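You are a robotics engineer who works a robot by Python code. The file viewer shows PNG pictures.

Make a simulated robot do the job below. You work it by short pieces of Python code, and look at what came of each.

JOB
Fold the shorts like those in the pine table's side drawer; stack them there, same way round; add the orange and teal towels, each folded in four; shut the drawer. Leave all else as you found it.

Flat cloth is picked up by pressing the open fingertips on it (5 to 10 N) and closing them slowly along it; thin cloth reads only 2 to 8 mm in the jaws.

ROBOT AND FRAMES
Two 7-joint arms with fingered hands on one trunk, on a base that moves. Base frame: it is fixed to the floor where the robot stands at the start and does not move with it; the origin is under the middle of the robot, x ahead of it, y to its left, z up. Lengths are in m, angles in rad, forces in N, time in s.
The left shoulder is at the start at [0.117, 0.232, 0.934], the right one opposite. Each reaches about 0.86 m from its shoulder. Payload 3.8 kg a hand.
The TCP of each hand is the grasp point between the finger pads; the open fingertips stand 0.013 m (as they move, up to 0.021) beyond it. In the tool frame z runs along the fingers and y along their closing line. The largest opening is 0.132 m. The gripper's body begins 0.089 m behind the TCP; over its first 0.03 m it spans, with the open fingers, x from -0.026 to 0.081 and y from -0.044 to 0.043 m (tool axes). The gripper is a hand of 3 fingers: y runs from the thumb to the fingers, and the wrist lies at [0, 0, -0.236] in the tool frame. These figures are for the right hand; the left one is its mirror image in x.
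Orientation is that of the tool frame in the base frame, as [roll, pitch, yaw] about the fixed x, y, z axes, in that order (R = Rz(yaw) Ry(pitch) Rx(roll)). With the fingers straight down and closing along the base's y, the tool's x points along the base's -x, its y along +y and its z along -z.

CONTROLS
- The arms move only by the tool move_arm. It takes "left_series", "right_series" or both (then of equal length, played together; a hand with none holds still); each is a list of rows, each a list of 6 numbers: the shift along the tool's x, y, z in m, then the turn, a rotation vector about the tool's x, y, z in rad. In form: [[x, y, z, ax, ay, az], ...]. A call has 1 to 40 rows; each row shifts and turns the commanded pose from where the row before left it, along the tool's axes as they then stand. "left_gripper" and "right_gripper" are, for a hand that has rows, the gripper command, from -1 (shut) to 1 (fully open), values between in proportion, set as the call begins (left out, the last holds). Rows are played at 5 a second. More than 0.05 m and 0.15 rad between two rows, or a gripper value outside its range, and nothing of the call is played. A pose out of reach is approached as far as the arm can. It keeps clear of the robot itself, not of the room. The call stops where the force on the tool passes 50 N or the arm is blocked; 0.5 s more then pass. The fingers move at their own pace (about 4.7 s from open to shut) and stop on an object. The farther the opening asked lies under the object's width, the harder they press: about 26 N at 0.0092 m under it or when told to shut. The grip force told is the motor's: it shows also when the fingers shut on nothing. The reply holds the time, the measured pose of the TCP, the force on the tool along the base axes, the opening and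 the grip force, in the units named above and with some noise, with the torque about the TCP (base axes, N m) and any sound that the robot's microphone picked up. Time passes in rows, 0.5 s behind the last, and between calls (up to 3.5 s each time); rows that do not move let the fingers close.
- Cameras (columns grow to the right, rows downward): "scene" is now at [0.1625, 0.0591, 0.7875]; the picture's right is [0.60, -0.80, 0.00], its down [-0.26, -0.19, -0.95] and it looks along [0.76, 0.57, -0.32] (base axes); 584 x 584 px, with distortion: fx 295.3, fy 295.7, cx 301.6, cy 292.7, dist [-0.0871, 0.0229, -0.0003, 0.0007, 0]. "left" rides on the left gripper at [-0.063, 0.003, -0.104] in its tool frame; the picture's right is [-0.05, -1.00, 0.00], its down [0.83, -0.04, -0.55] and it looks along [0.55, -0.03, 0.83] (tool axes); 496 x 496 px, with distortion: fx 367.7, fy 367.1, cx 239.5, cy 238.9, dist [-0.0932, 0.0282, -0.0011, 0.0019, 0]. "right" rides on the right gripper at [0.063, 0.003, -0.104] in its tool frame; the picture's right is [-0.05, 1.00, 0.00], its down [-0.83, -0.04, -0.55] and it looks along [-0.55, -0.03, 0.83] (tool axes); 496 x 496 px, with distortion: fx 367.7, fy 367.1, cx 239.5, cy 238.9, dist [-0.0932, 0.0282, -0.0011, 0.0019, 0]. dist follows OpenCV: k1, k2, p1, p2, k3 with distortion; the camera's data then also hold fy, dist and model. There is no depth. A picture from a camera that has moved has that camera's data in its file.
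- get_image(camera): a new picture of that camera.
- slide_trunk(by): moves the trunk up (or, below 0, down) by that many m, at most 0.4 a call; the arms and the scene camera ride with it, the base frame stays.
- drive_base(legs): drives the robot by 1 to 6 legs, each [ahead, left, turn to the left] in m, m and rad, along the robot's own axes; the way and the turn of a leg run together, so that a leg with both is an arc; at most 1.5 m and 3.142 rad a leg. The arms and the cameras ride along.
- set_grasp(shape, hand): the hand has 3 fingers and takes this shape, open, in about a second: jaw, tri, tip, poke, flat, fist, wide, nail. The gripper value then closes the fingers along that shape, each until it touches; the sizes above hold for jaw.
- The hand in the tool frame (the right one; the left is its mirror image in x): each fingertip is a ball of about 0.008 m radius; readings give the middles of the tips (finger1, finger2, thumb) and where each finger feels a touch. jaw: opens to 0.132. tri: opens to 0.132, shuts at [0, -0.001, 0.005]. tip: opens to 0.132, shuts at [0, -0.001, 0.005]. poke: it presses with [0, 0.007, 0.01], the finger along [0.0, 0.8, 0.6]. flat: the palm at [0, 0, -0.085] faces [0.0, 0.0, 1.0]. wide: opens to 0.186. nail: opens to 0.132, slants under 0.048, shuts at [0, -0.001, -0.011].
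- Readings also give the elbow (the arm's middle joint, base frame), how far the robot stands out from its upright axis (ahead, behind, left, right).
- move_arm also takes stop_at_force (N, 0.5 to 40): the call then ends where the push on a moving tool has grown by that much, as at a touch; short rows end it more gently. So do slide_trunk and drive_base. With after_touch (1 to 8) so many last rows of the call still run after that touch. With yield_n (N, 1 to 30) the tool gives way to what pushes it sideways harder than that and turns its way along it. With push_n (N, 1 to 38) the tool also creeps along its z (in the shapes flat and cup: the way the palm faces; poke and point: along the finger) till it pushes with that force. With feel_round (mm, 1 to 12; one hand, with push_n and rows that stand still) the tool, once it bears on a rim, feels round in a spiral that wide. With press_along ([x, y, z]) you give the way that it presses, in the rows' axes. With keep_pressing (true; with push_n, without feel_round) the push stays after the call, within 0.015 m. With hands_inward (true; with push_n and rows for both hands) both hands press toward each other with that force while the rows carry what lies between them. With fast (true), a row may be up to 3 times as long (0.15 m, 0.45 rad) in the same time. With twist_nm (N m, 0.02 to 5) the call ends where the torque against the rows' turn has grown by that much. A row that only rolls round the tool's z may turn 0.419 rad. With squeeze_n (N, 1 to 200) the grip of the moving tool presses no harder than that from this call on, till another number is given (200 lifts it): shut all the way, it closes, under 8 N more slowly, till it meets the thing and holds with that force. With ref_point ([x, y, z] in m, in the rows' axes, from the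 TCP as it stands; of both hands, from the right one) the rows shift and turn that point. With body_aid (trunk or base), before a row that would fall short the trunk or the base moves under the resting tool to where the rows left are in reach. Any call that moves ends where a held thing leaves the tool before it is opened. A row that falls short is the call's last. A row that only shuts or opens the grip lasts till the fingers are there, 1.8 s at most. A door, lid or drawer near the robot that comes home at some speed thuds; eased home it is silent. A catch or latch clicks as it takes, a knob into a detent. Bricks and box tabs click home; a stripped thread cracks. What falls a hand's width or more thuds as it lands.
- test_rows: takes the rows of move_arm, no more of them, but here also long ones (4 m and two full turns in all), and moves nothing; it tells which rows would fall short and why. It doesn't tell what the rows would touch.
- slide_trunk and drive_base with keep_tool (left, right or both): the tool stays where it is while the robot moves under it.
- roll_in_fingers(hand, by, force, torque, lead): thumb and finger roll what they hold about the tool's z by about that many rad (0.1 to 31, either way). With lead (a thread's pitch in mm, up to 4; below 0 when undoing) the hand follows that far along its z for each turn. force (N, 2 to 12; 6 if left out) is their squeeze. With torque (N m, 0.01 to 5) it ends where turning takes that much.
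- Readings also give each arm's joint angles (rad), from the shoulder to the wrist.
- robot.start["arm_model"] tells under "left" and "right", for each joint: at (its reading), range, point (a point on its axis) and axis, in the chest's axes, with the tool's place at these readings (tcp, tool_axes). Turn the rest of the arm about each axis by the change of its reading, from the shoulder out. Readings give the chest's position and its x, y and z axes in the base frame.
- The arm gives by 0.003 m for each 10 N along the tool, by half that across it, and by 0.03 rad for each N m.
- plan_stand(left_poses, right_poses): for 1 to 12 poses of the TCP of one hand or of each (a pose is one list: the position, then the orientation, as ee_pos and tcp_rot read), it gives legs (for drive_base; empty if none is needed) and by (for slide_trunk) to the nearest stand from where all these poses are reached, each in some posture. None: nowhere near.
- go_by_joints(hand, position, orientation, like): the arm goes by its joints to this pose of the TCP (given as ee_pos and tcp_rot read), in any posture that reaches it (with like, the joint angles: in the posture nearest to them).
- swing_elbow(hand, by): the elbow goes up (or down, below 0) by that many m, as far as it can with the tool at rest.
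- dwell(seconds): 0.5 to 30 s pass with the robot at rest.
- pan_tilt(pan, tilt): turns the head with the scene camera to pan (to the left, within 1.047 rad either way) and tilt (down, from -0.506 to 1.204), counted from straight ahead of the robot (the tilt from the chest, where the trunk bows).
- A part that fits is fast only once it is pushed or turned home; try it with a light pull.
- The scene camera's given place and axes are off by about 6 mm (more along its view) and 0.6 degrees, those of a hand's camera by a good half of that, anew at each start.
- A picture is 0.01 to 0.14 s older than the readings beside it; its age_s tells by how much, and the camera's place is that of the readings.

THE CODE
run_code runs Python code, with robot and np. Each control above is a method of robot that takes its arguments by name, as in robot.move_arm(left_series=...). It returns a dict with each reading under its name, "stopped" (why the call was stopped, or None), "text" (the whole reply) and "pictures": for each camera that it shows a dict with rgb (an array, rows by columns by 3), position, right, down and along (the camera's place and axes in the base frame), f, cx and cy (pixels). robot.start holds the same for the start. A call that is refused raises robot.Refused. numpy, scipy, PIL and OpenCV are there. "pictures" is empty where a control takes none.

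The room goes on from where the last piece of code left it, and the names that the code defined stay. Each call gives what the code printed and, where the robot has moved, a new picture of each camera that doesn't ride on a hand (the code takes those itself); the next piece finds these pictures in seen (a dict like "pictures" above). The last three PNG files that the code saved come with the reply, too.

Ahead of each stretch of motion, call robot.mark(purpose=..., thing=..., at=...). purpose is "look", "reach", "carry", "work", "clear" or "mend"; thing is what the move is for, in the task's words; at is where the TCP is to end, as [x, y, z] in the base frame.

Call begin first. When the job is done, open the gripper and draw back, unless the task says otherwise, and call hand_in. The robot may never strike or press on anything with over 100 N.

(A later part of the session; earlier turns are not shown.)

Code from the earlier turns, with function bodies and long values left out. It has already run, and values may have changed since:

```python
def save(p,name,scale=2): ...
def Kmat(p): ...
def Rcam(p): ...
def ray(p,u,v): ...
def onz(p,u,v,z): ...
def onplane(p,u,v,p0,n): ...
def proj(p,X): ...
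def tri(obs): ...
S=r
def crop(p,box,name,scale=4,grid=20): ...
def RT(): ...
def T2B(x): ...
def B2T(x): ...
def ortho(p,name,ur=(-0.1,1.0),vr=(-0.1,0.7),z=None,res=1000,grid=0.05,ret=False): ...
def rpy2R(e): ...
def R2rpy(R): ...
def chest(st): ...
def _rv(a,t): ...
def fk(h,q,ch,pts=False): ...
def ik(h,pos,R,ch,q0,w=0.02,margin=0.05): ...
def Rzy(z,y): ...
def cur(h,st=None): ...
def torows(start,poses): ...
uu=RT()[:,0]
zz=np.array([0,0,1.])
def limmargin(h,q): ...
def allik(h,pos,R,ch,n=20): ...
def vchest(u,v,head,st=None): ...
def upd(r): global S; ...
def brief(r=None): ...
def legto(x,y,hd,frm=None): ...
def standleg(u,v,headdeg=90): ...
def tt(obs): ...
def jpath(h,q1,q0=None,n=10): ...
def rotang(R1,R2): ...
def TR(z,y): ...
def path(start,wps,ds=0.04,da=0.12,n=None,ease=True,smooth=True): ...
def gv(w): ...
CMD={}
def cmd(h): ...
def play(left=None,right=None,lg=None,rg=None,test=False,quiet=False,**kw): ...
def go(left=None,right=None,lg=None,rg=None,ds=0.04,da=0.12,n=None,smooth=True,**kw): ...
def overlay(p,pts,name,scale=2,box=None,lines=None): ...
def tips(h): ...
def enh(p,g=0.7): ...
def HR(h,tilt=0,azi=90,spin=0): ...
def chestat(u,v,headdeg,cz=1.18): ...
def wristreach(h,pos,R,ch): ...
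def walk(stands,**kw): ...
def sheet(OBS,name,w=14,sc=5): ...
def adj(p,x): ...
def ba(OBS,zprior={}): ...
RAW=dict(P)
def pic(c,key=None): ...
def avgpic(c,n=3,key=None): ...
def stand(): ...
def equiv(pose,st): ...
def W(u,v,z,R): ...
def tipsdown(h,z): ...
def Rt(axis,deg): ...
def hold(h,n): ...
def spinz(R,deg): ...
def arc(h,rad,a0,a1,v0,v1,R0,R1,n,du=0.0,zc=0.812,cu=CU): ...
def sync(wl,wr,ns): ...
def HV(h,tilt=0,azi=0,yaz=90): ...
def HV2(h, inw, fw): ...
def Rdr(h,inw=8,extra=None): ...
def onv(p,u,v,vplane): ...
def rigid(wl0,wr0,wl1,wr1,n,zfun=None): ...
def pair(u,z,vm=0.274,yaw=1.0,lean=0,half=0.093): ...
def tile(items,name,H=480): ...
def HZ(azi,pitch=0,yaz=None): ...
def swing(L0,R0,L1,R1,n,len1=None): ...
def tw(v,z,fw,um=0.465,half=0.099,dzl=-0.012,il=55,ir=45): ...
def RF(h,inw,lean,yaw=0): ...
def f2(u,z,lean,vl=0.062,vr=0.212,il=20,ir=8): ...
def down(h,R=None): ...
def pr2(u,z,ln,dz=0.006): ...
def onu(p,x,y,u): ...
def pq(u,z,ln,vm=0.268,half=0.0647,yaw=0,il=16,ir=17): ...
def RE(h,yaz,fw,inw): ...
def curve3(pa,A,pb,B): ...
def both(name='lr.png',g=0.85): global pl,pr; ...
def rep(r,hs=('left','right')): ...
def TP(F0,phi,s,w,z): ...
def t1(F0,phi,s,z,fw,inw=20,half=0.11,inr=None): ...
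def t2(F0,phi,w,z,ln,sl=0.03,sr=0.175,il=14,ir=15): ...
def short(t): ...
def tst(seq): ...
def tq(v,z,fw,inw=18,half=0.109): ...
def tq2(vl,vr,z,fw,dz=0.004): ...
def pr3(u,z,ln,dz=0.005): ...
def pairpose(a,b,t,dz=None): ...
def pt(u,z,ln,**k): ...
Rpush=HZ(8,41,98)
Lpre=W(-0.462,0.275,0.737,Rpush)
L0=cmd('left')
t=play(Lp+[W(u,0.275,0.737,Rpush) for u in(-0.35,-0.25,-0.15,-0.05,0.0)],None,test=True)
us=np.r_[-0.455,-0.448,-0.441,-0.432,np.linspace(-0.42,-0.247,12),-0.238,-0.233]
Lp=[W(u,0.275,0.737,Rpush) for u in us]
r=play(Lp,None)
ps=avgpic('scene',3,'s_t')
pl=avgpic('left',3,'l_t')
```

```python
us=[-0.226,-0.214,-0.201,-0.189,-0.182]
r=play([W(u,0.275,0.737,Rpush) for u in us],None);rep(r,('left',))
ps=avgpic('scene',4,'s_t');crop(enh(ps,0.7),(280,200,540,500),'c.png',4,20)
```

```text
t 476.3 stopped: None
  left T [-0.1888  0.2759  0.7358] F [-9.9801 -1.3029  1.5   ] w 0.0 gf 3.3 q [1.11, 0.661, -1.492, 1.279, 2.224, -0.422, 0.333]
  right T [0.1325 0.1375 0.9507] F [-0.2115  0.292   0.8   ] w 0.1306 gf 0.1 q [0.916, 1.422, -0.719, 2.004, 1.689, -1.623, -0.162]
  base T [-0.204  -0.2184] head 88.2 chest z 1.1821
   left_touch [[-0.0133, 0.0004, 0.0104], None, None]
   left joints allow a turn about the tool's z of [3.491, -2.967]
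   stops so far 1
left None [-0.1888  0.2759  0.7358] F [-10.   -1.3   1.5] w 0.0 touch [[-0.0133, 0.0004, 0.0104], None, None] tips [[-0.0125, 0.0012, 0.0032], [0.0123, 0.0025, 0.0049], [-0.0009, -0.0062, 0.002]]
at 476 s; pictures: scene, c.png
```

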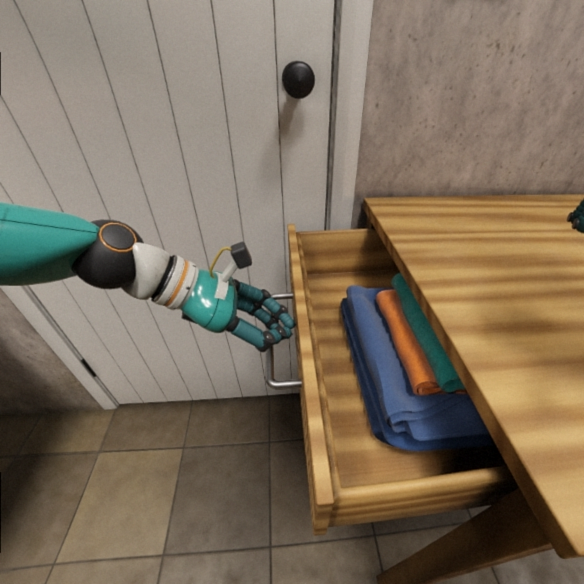

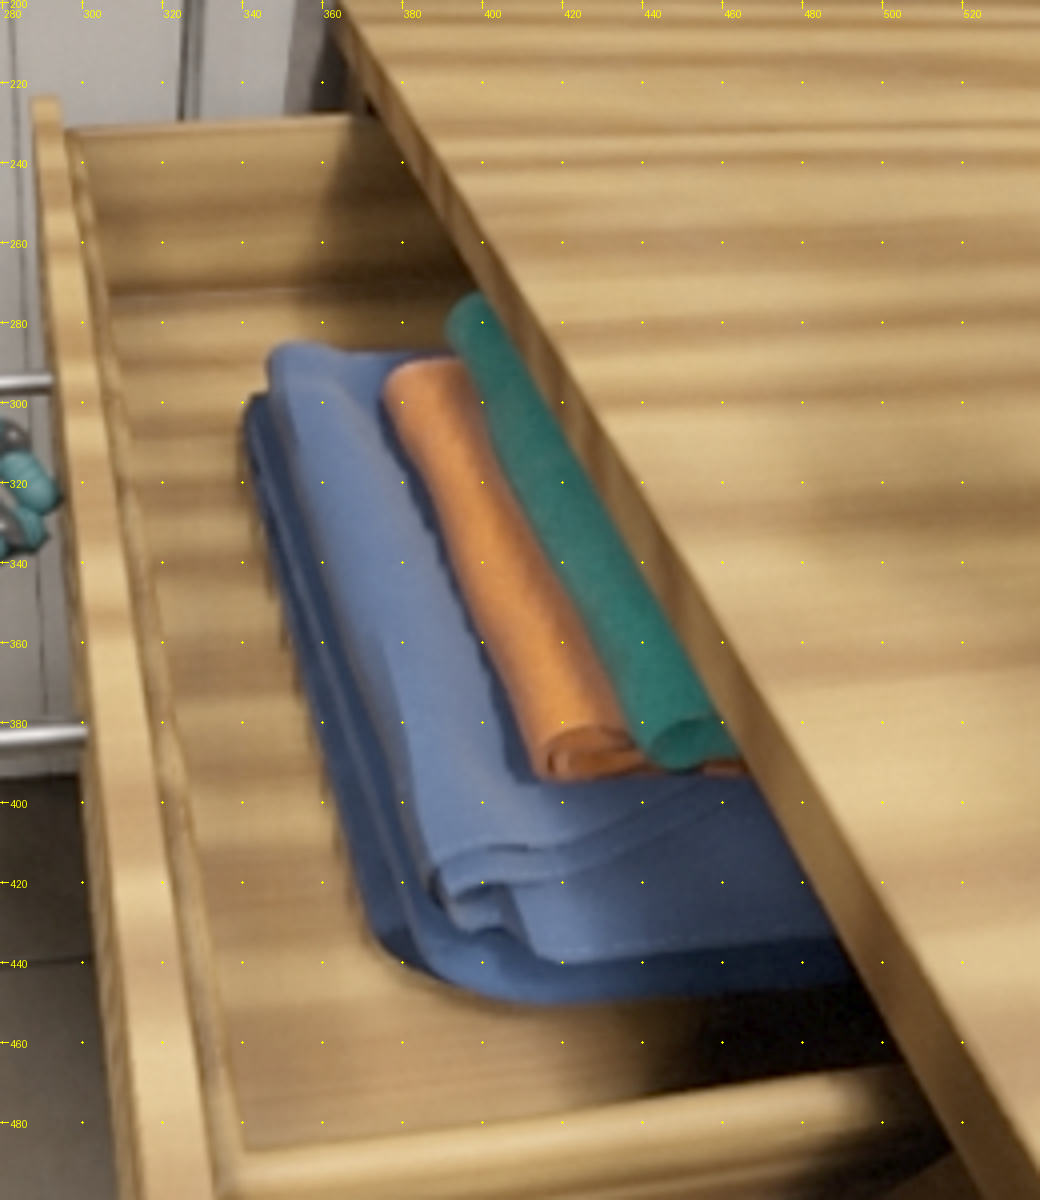

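```python
print(B2T(CMD['left'][0]),B2T(cmd('left')[0]))
us=np.r_[-0.175,np.linspace(-0.161,-0.06,8),-0.05,-0.042,-0.036]
r=play([W(u,0.275,0.737,Rpush) for u in us],None);rep(r,('left',))
if not r['stopped'] and abs((np.array(S['left_wrist_force'])@RT())[0])<14:
    P=[W(u,0.275,0.737,Rpush) for u in np.arange(-0.032,0.0121,0.004)]
    r=upd(robot.move_arm(left_series=torows(CMD['left'],P),stop_at_force=7));CMD.pop('left',None);brief(r);rep(r,('left',))
print(r['text'][-600:])
ps=avgpic('scene',4,'s_t');crop(enh(ps,0.7),(280,180,584,584),'c.png',3,20)
pl=avgpic('left',3,'l_t');save(enh(pl,0.85),'h.png',2)
```

```text
[-0.182  0.275  0.737] [-0.182  0.275  0.737]
t 479.0 stopped: None
  left T [-0.0422  0.2758  0.7354] F [-10.6556  -2.5454   0.2   ] w 0.0 gf 2.7 q [1.244, 0.286, -1.588, 0.997, 2.183, -0.354, 0.524]
  right T [0.1326 0.1374 0.9507] F [-0.3052  0.3269  0.9   ] w 0.1306 gf 0.1 q [0.918, 1.424, -0.717, 2.005, 1.689, -1.623, -0.162]
  base T [-0.204  -0.2184] head 88.2 chest z 1.1819
   left_touch [[-0.0145, -0.0017, 0.0094], None, None]
   left joints allow a turn about the tool's z of [3.665, -2.793]
   stops so far 1
left None [-0.0422  0.2758  0.7354] F [-10.7  -2.5   0.2] w 0.0 touch [[-0.0145, -0.0017, 0.0094], None, None] tips [[-0.0126, 0.0021, 0.0016], [0.0123, 0.0025, 0.0049], [-0.0009, -0.0062, 0.002]]
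t 481.3 stopped: stopped in row 9 (left hand): the force on the tool changed by as much as was asked; the commanded pose now lies on the row's line, as far along as the tool got
  left T [-0.0183  0.2767  0.7356] F [-4.9583 -1.5702  0.6   ] w 0.0 gf 3.0 q [1.262, 0.209, -1.599, 0.911, 2.213, -0.361, 0.515]
  right T [0.1329 0.1374 0.9506] F [-0.1875  0.0697  0.8   ] w 0.1306 gf 0.1 q [0.916, 1.424, -0.719, 2.004, 1.689, -1.621, -0.162]
  base T [-0.2039 -0.2183] head 88.2 chest z 1.182
   left_touch [[-0.0144, 0.0001, 0.01], None, None]
   left joints allow a turn about the tool's z of [3.665, -2.793]
   heard thud
   stops so far 1
   stopped in row 9 (left hand) the force on the tool changed by as much as was asked; the commanded pose now lies on the row's line, as far along as the tool got
left stopped in row 9 (left hand): the force on the tool changed by as much as was asked; the commanded pose now lies on the row's line, as far along as the tool got [-0.0183  0.2767  0.7356] F [-5.  -1.6  0.6] w 0.0 touch [[-0.0144, 0.0001, 0.01], None, None] tips [[-0.0117, 0.0031, 0.0035], [0.0123, 0.0025, 0.0049], [0.0006, -0.0073, 0.0028]]
9, -1.621, -0.162]
right_elbow: [0.9592, 0.1289, 1.1759]
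left joints allow a turn about the tool's z of: [3.665, -2.793]
trunk travel left (down, up): [-0.48, 0.002]
robot x, y, heading: [0.504, -0.1937, 1.895]
stands out: [0.54, 0.28, 0.31, 0.6]
chest position: [0.5083, -0.2074, 1.182]
chest axes: [[-0.3152, 0.94, -0.1303], [-0.9481, -0.318, -0.0007], [-0.0421, 0.1233, 0.9915]]
head pan, tilt: [-0.051, 0.7]
heard: thud
stops so far: 1
stopped in row 9 (left hand): the force on the tool changed by as much as was asked; the commanded pose now lies on the row's line, as far along as the tool got
Traceback (most recent call last):
  File "code194", line 9, in <module>
    ps=avgpic('scene',4,'s_t');crop(enh(ps,0.7),(280,180,584,584),'c.png',3,20)
  File "code26", line 12, in avgpic
    if key: P[key]=q;RAW[key]=p
            ~^^^^^
TypeError: list indices must be integers or slices, not str
at 481 s; pictures: scene
```

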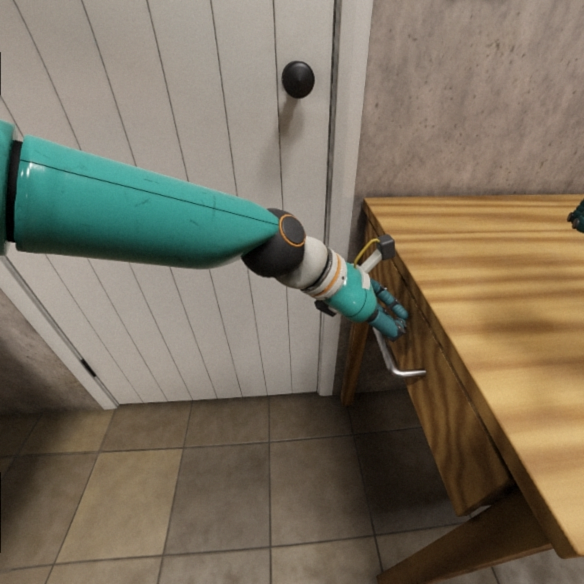

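```python
P=dict(RAW)
ps=avgpic('scene',4,'s_t');crop(enh(ps,0.65),(300,180,584,584),'c.png',3,20)
pl=avgpic('left',3,'l_t');save(enh(pl,0.8),'h.png',2)
print(list(RAW.keys()))
print('tip',B2T(cur('left')[0]+cur('left')[1]@np.array(S['left_touch'][0])) if S.get('left_touch') else None)
```

```text
['left0', 'right0', 'scene0', 's1', 'left1', 'right1', 's2', 'r2', 's3', 'r3', 'l3', 'l4', 'l5', 's5', 's6', 'r6', 's7', 'r7', 'r8', 'l8', 'r9', 's9', 'l9', 's0', 'r0', 'r1', 'l0', 'l1', 'r10', 's10', 'l10', 'l11', 'r11', 'l12', 's13', 'l13', 'r13', 's14', 's15', 'r15', 'l15', 's16', 'r16', 's17', 'r17', 'l17', 's18', 'r18', 'l18', 'l19', 'r19', 's20', 'l21', 'r21', 's21', 'l22', 'r22', 's22', 'r23', 's23', 'l23', 'l24', 'r24', 's25', 's26', 'l26', 'r26', 's27', 'l27', 'r27', 's28', 'l28', 'r28', 's29', 'l29', 'r29', 's30', 'l30', 'r30', 's31', 'l31', 'r31', 's32', 'l33', 'r33', 's33', 'r34', 's34', 'l35', 'l36', 's36', 's37', 'l37', 'r37', 'r38', 's38', 'l38', 's39', 's40', 'l40', 'r40', 's41', 'l41', 's_a', 'r_a', 'l_a', 'l_b', 'r_b', 's_b', 's_c', 'l_c', 'r_c', 's_t1', 's_or', 's_t', 'l_t', 'r_t']
tip [-0.0015  0.2793  0.7398]
at 481 s; pictures: c.png, h.png
```

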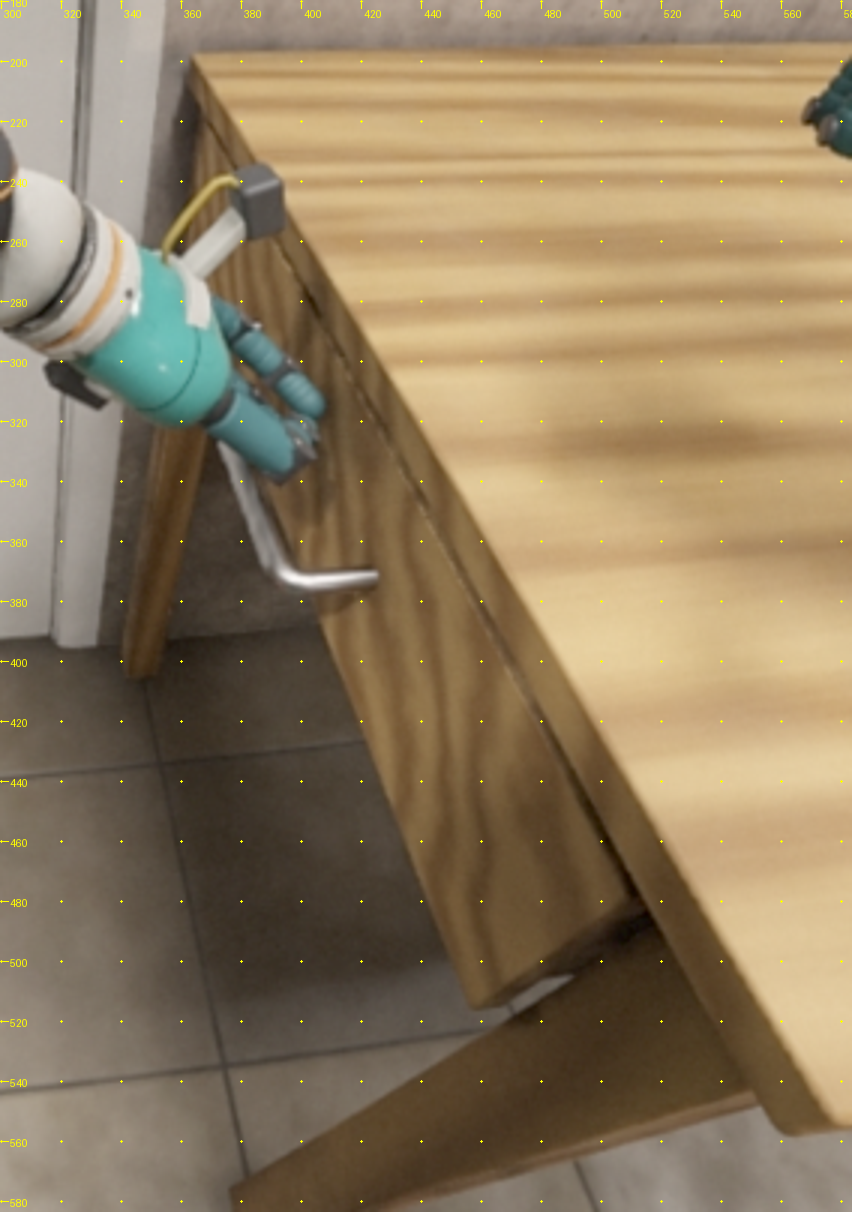

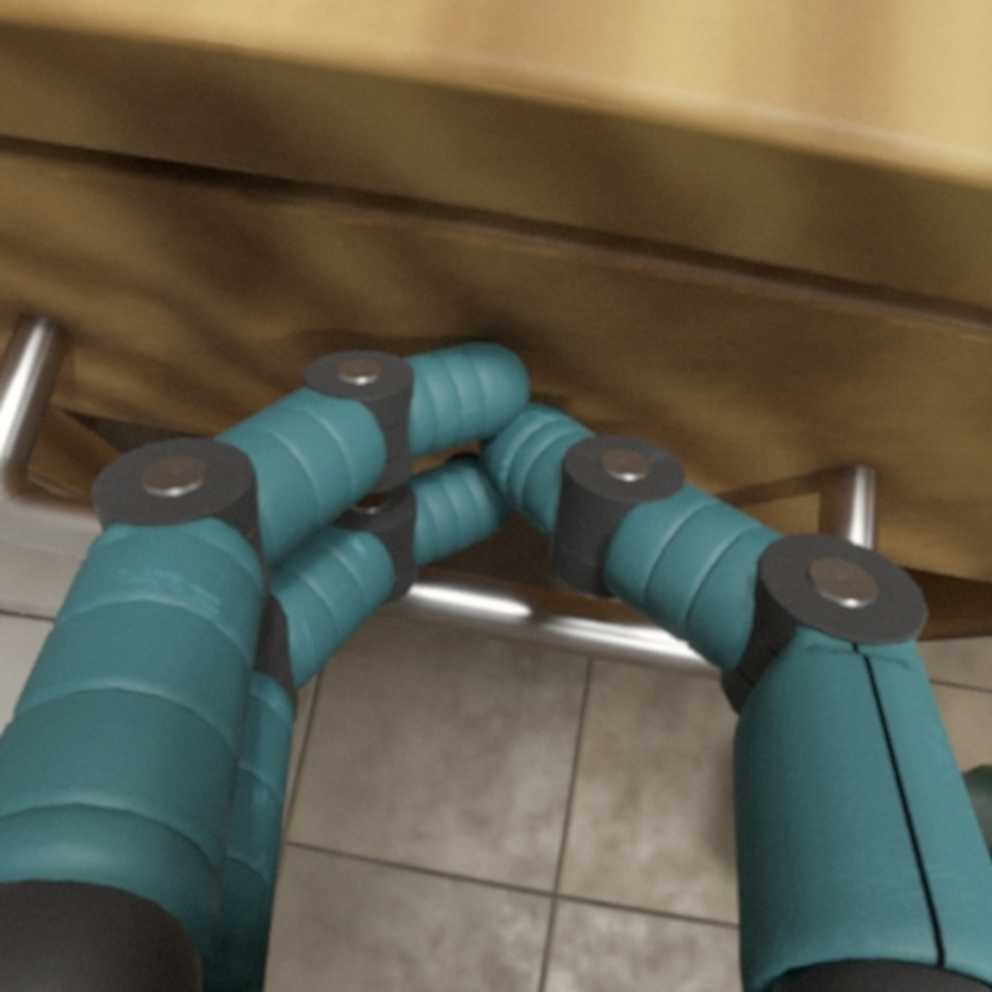

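```python
L0=cur('left')
Lend=W(-0.24,0.17,0.87,HZ(20,55,110))
Lp=path(L0,[(L0[0]-uu*0.04+zz*0.02,L0[1]),Lend],ds=0.025,n=14)
t=play(Lp,None,test=True)
if 'every row' in t['text']:
    robot.mark(purpose='clear',thing='drawer',at=[float(x) for x in Lend[0]])
    r=play(Lp,None,1.0);rep(r)
    ps=avgpic('scene',4,'s_t');crop(enh(ps,0.65),(300,180,584,584),'c.png',3,20);both('h.png')
```

```text
TEST: every row is in reach
t 484.5 stopped: None
  left T [-0.2383  0.1685  0.869 ] F [ 0.3292 -0.5492 -0.2   ] w 0.1318 gf 0.0 q [2.14, 0.67, -2.546, 2.157, 2.513, 0.316, 0.963]
  right T [0.1335 0.1375 0.95  ] F [ 0.0937 -0.0349  0.8   ] w 0.1306 gf 0.1 q [0.916, 1.424, -0.719, 2.004, 1.689, -1.621, -0.162]
  base T [-0.204  -0.2184] head 88.2 chest z 1.1822
   left joints allow a turn about the tool's z of [4.014, -2.443]
   stops so far 1
left None [-0.2383  0.1685  0.869 ] F [ 0.3 -0.5 -0.2] w 0.1318 touch None tips [[-0.0125, 0.0743, 0.0052], [0.0121, 0.0732, 0.0064], [0.0004, -0.0752, 0.0043]]
right None [0.1335 0.1375 0.95  ] F [ 0.1 -0.   0.8] w 0.1306 touch None tips [[0.0122, 0.0752, 0.0046], [-0.0119, 0.0745, 0.0048], [-0.0009, -0.0749, 0.0039]]
at 484 s; pictures: scene, c.png, h.png
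```

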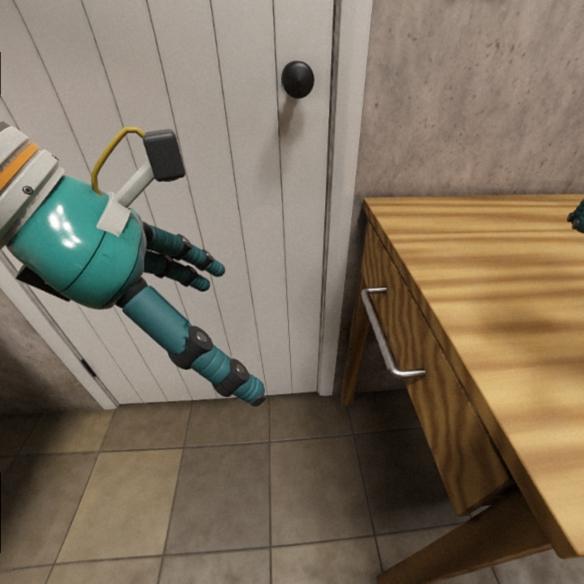

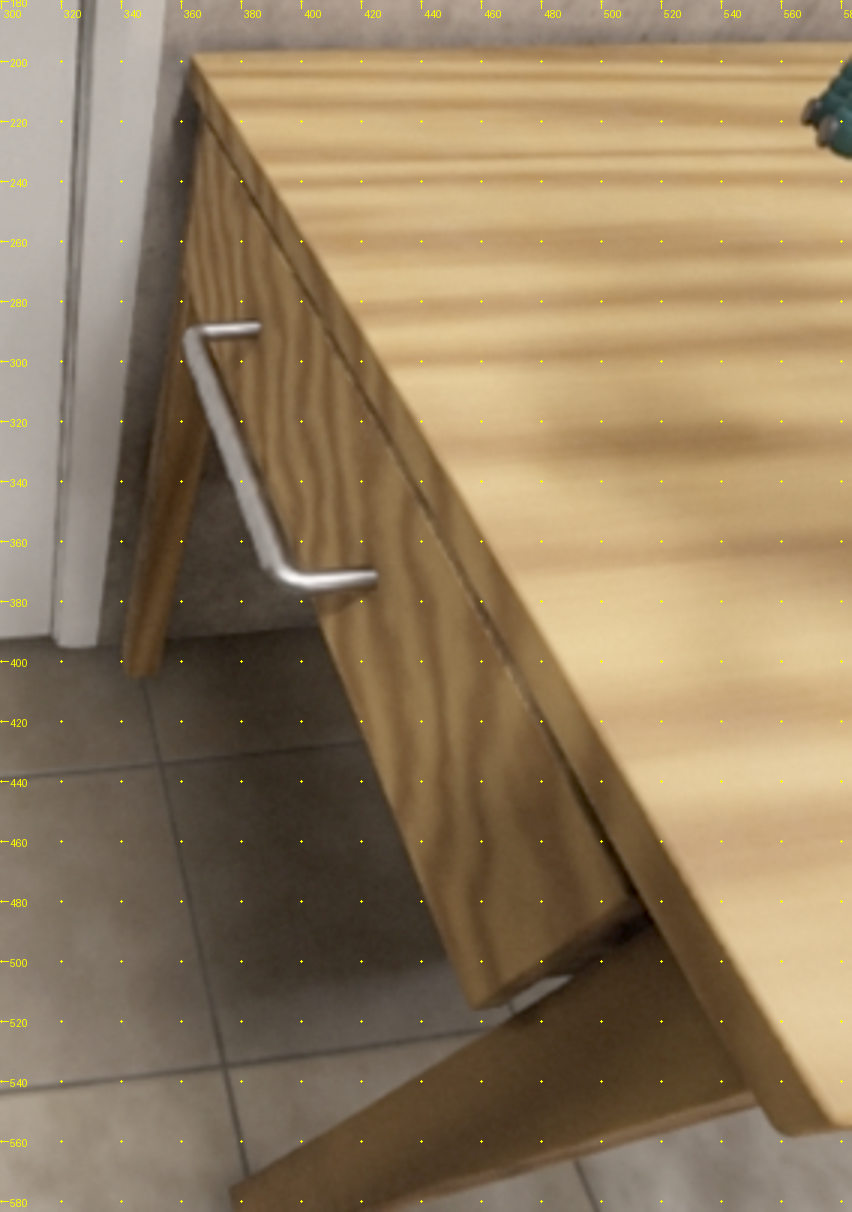

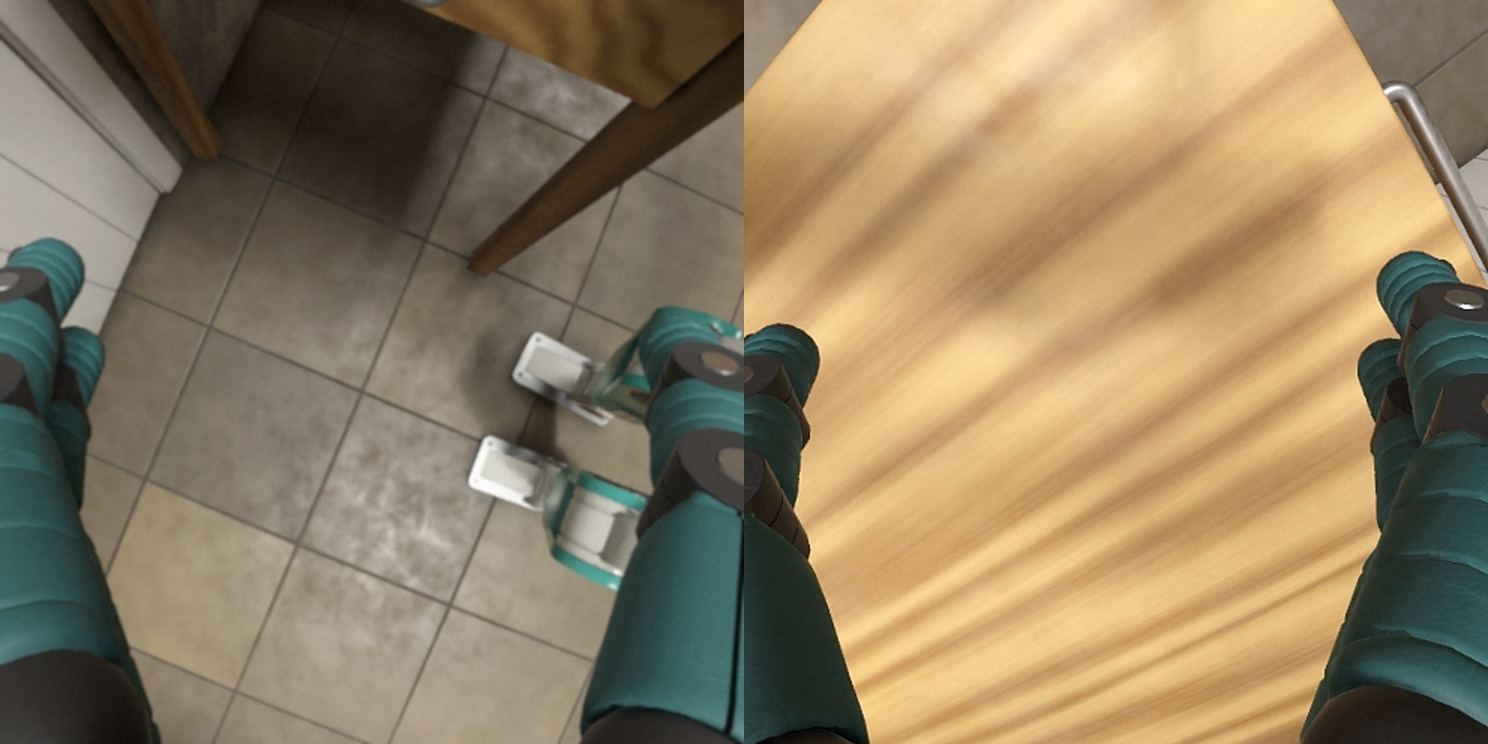

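Request:
hand_in()

```text
Handed in.
```

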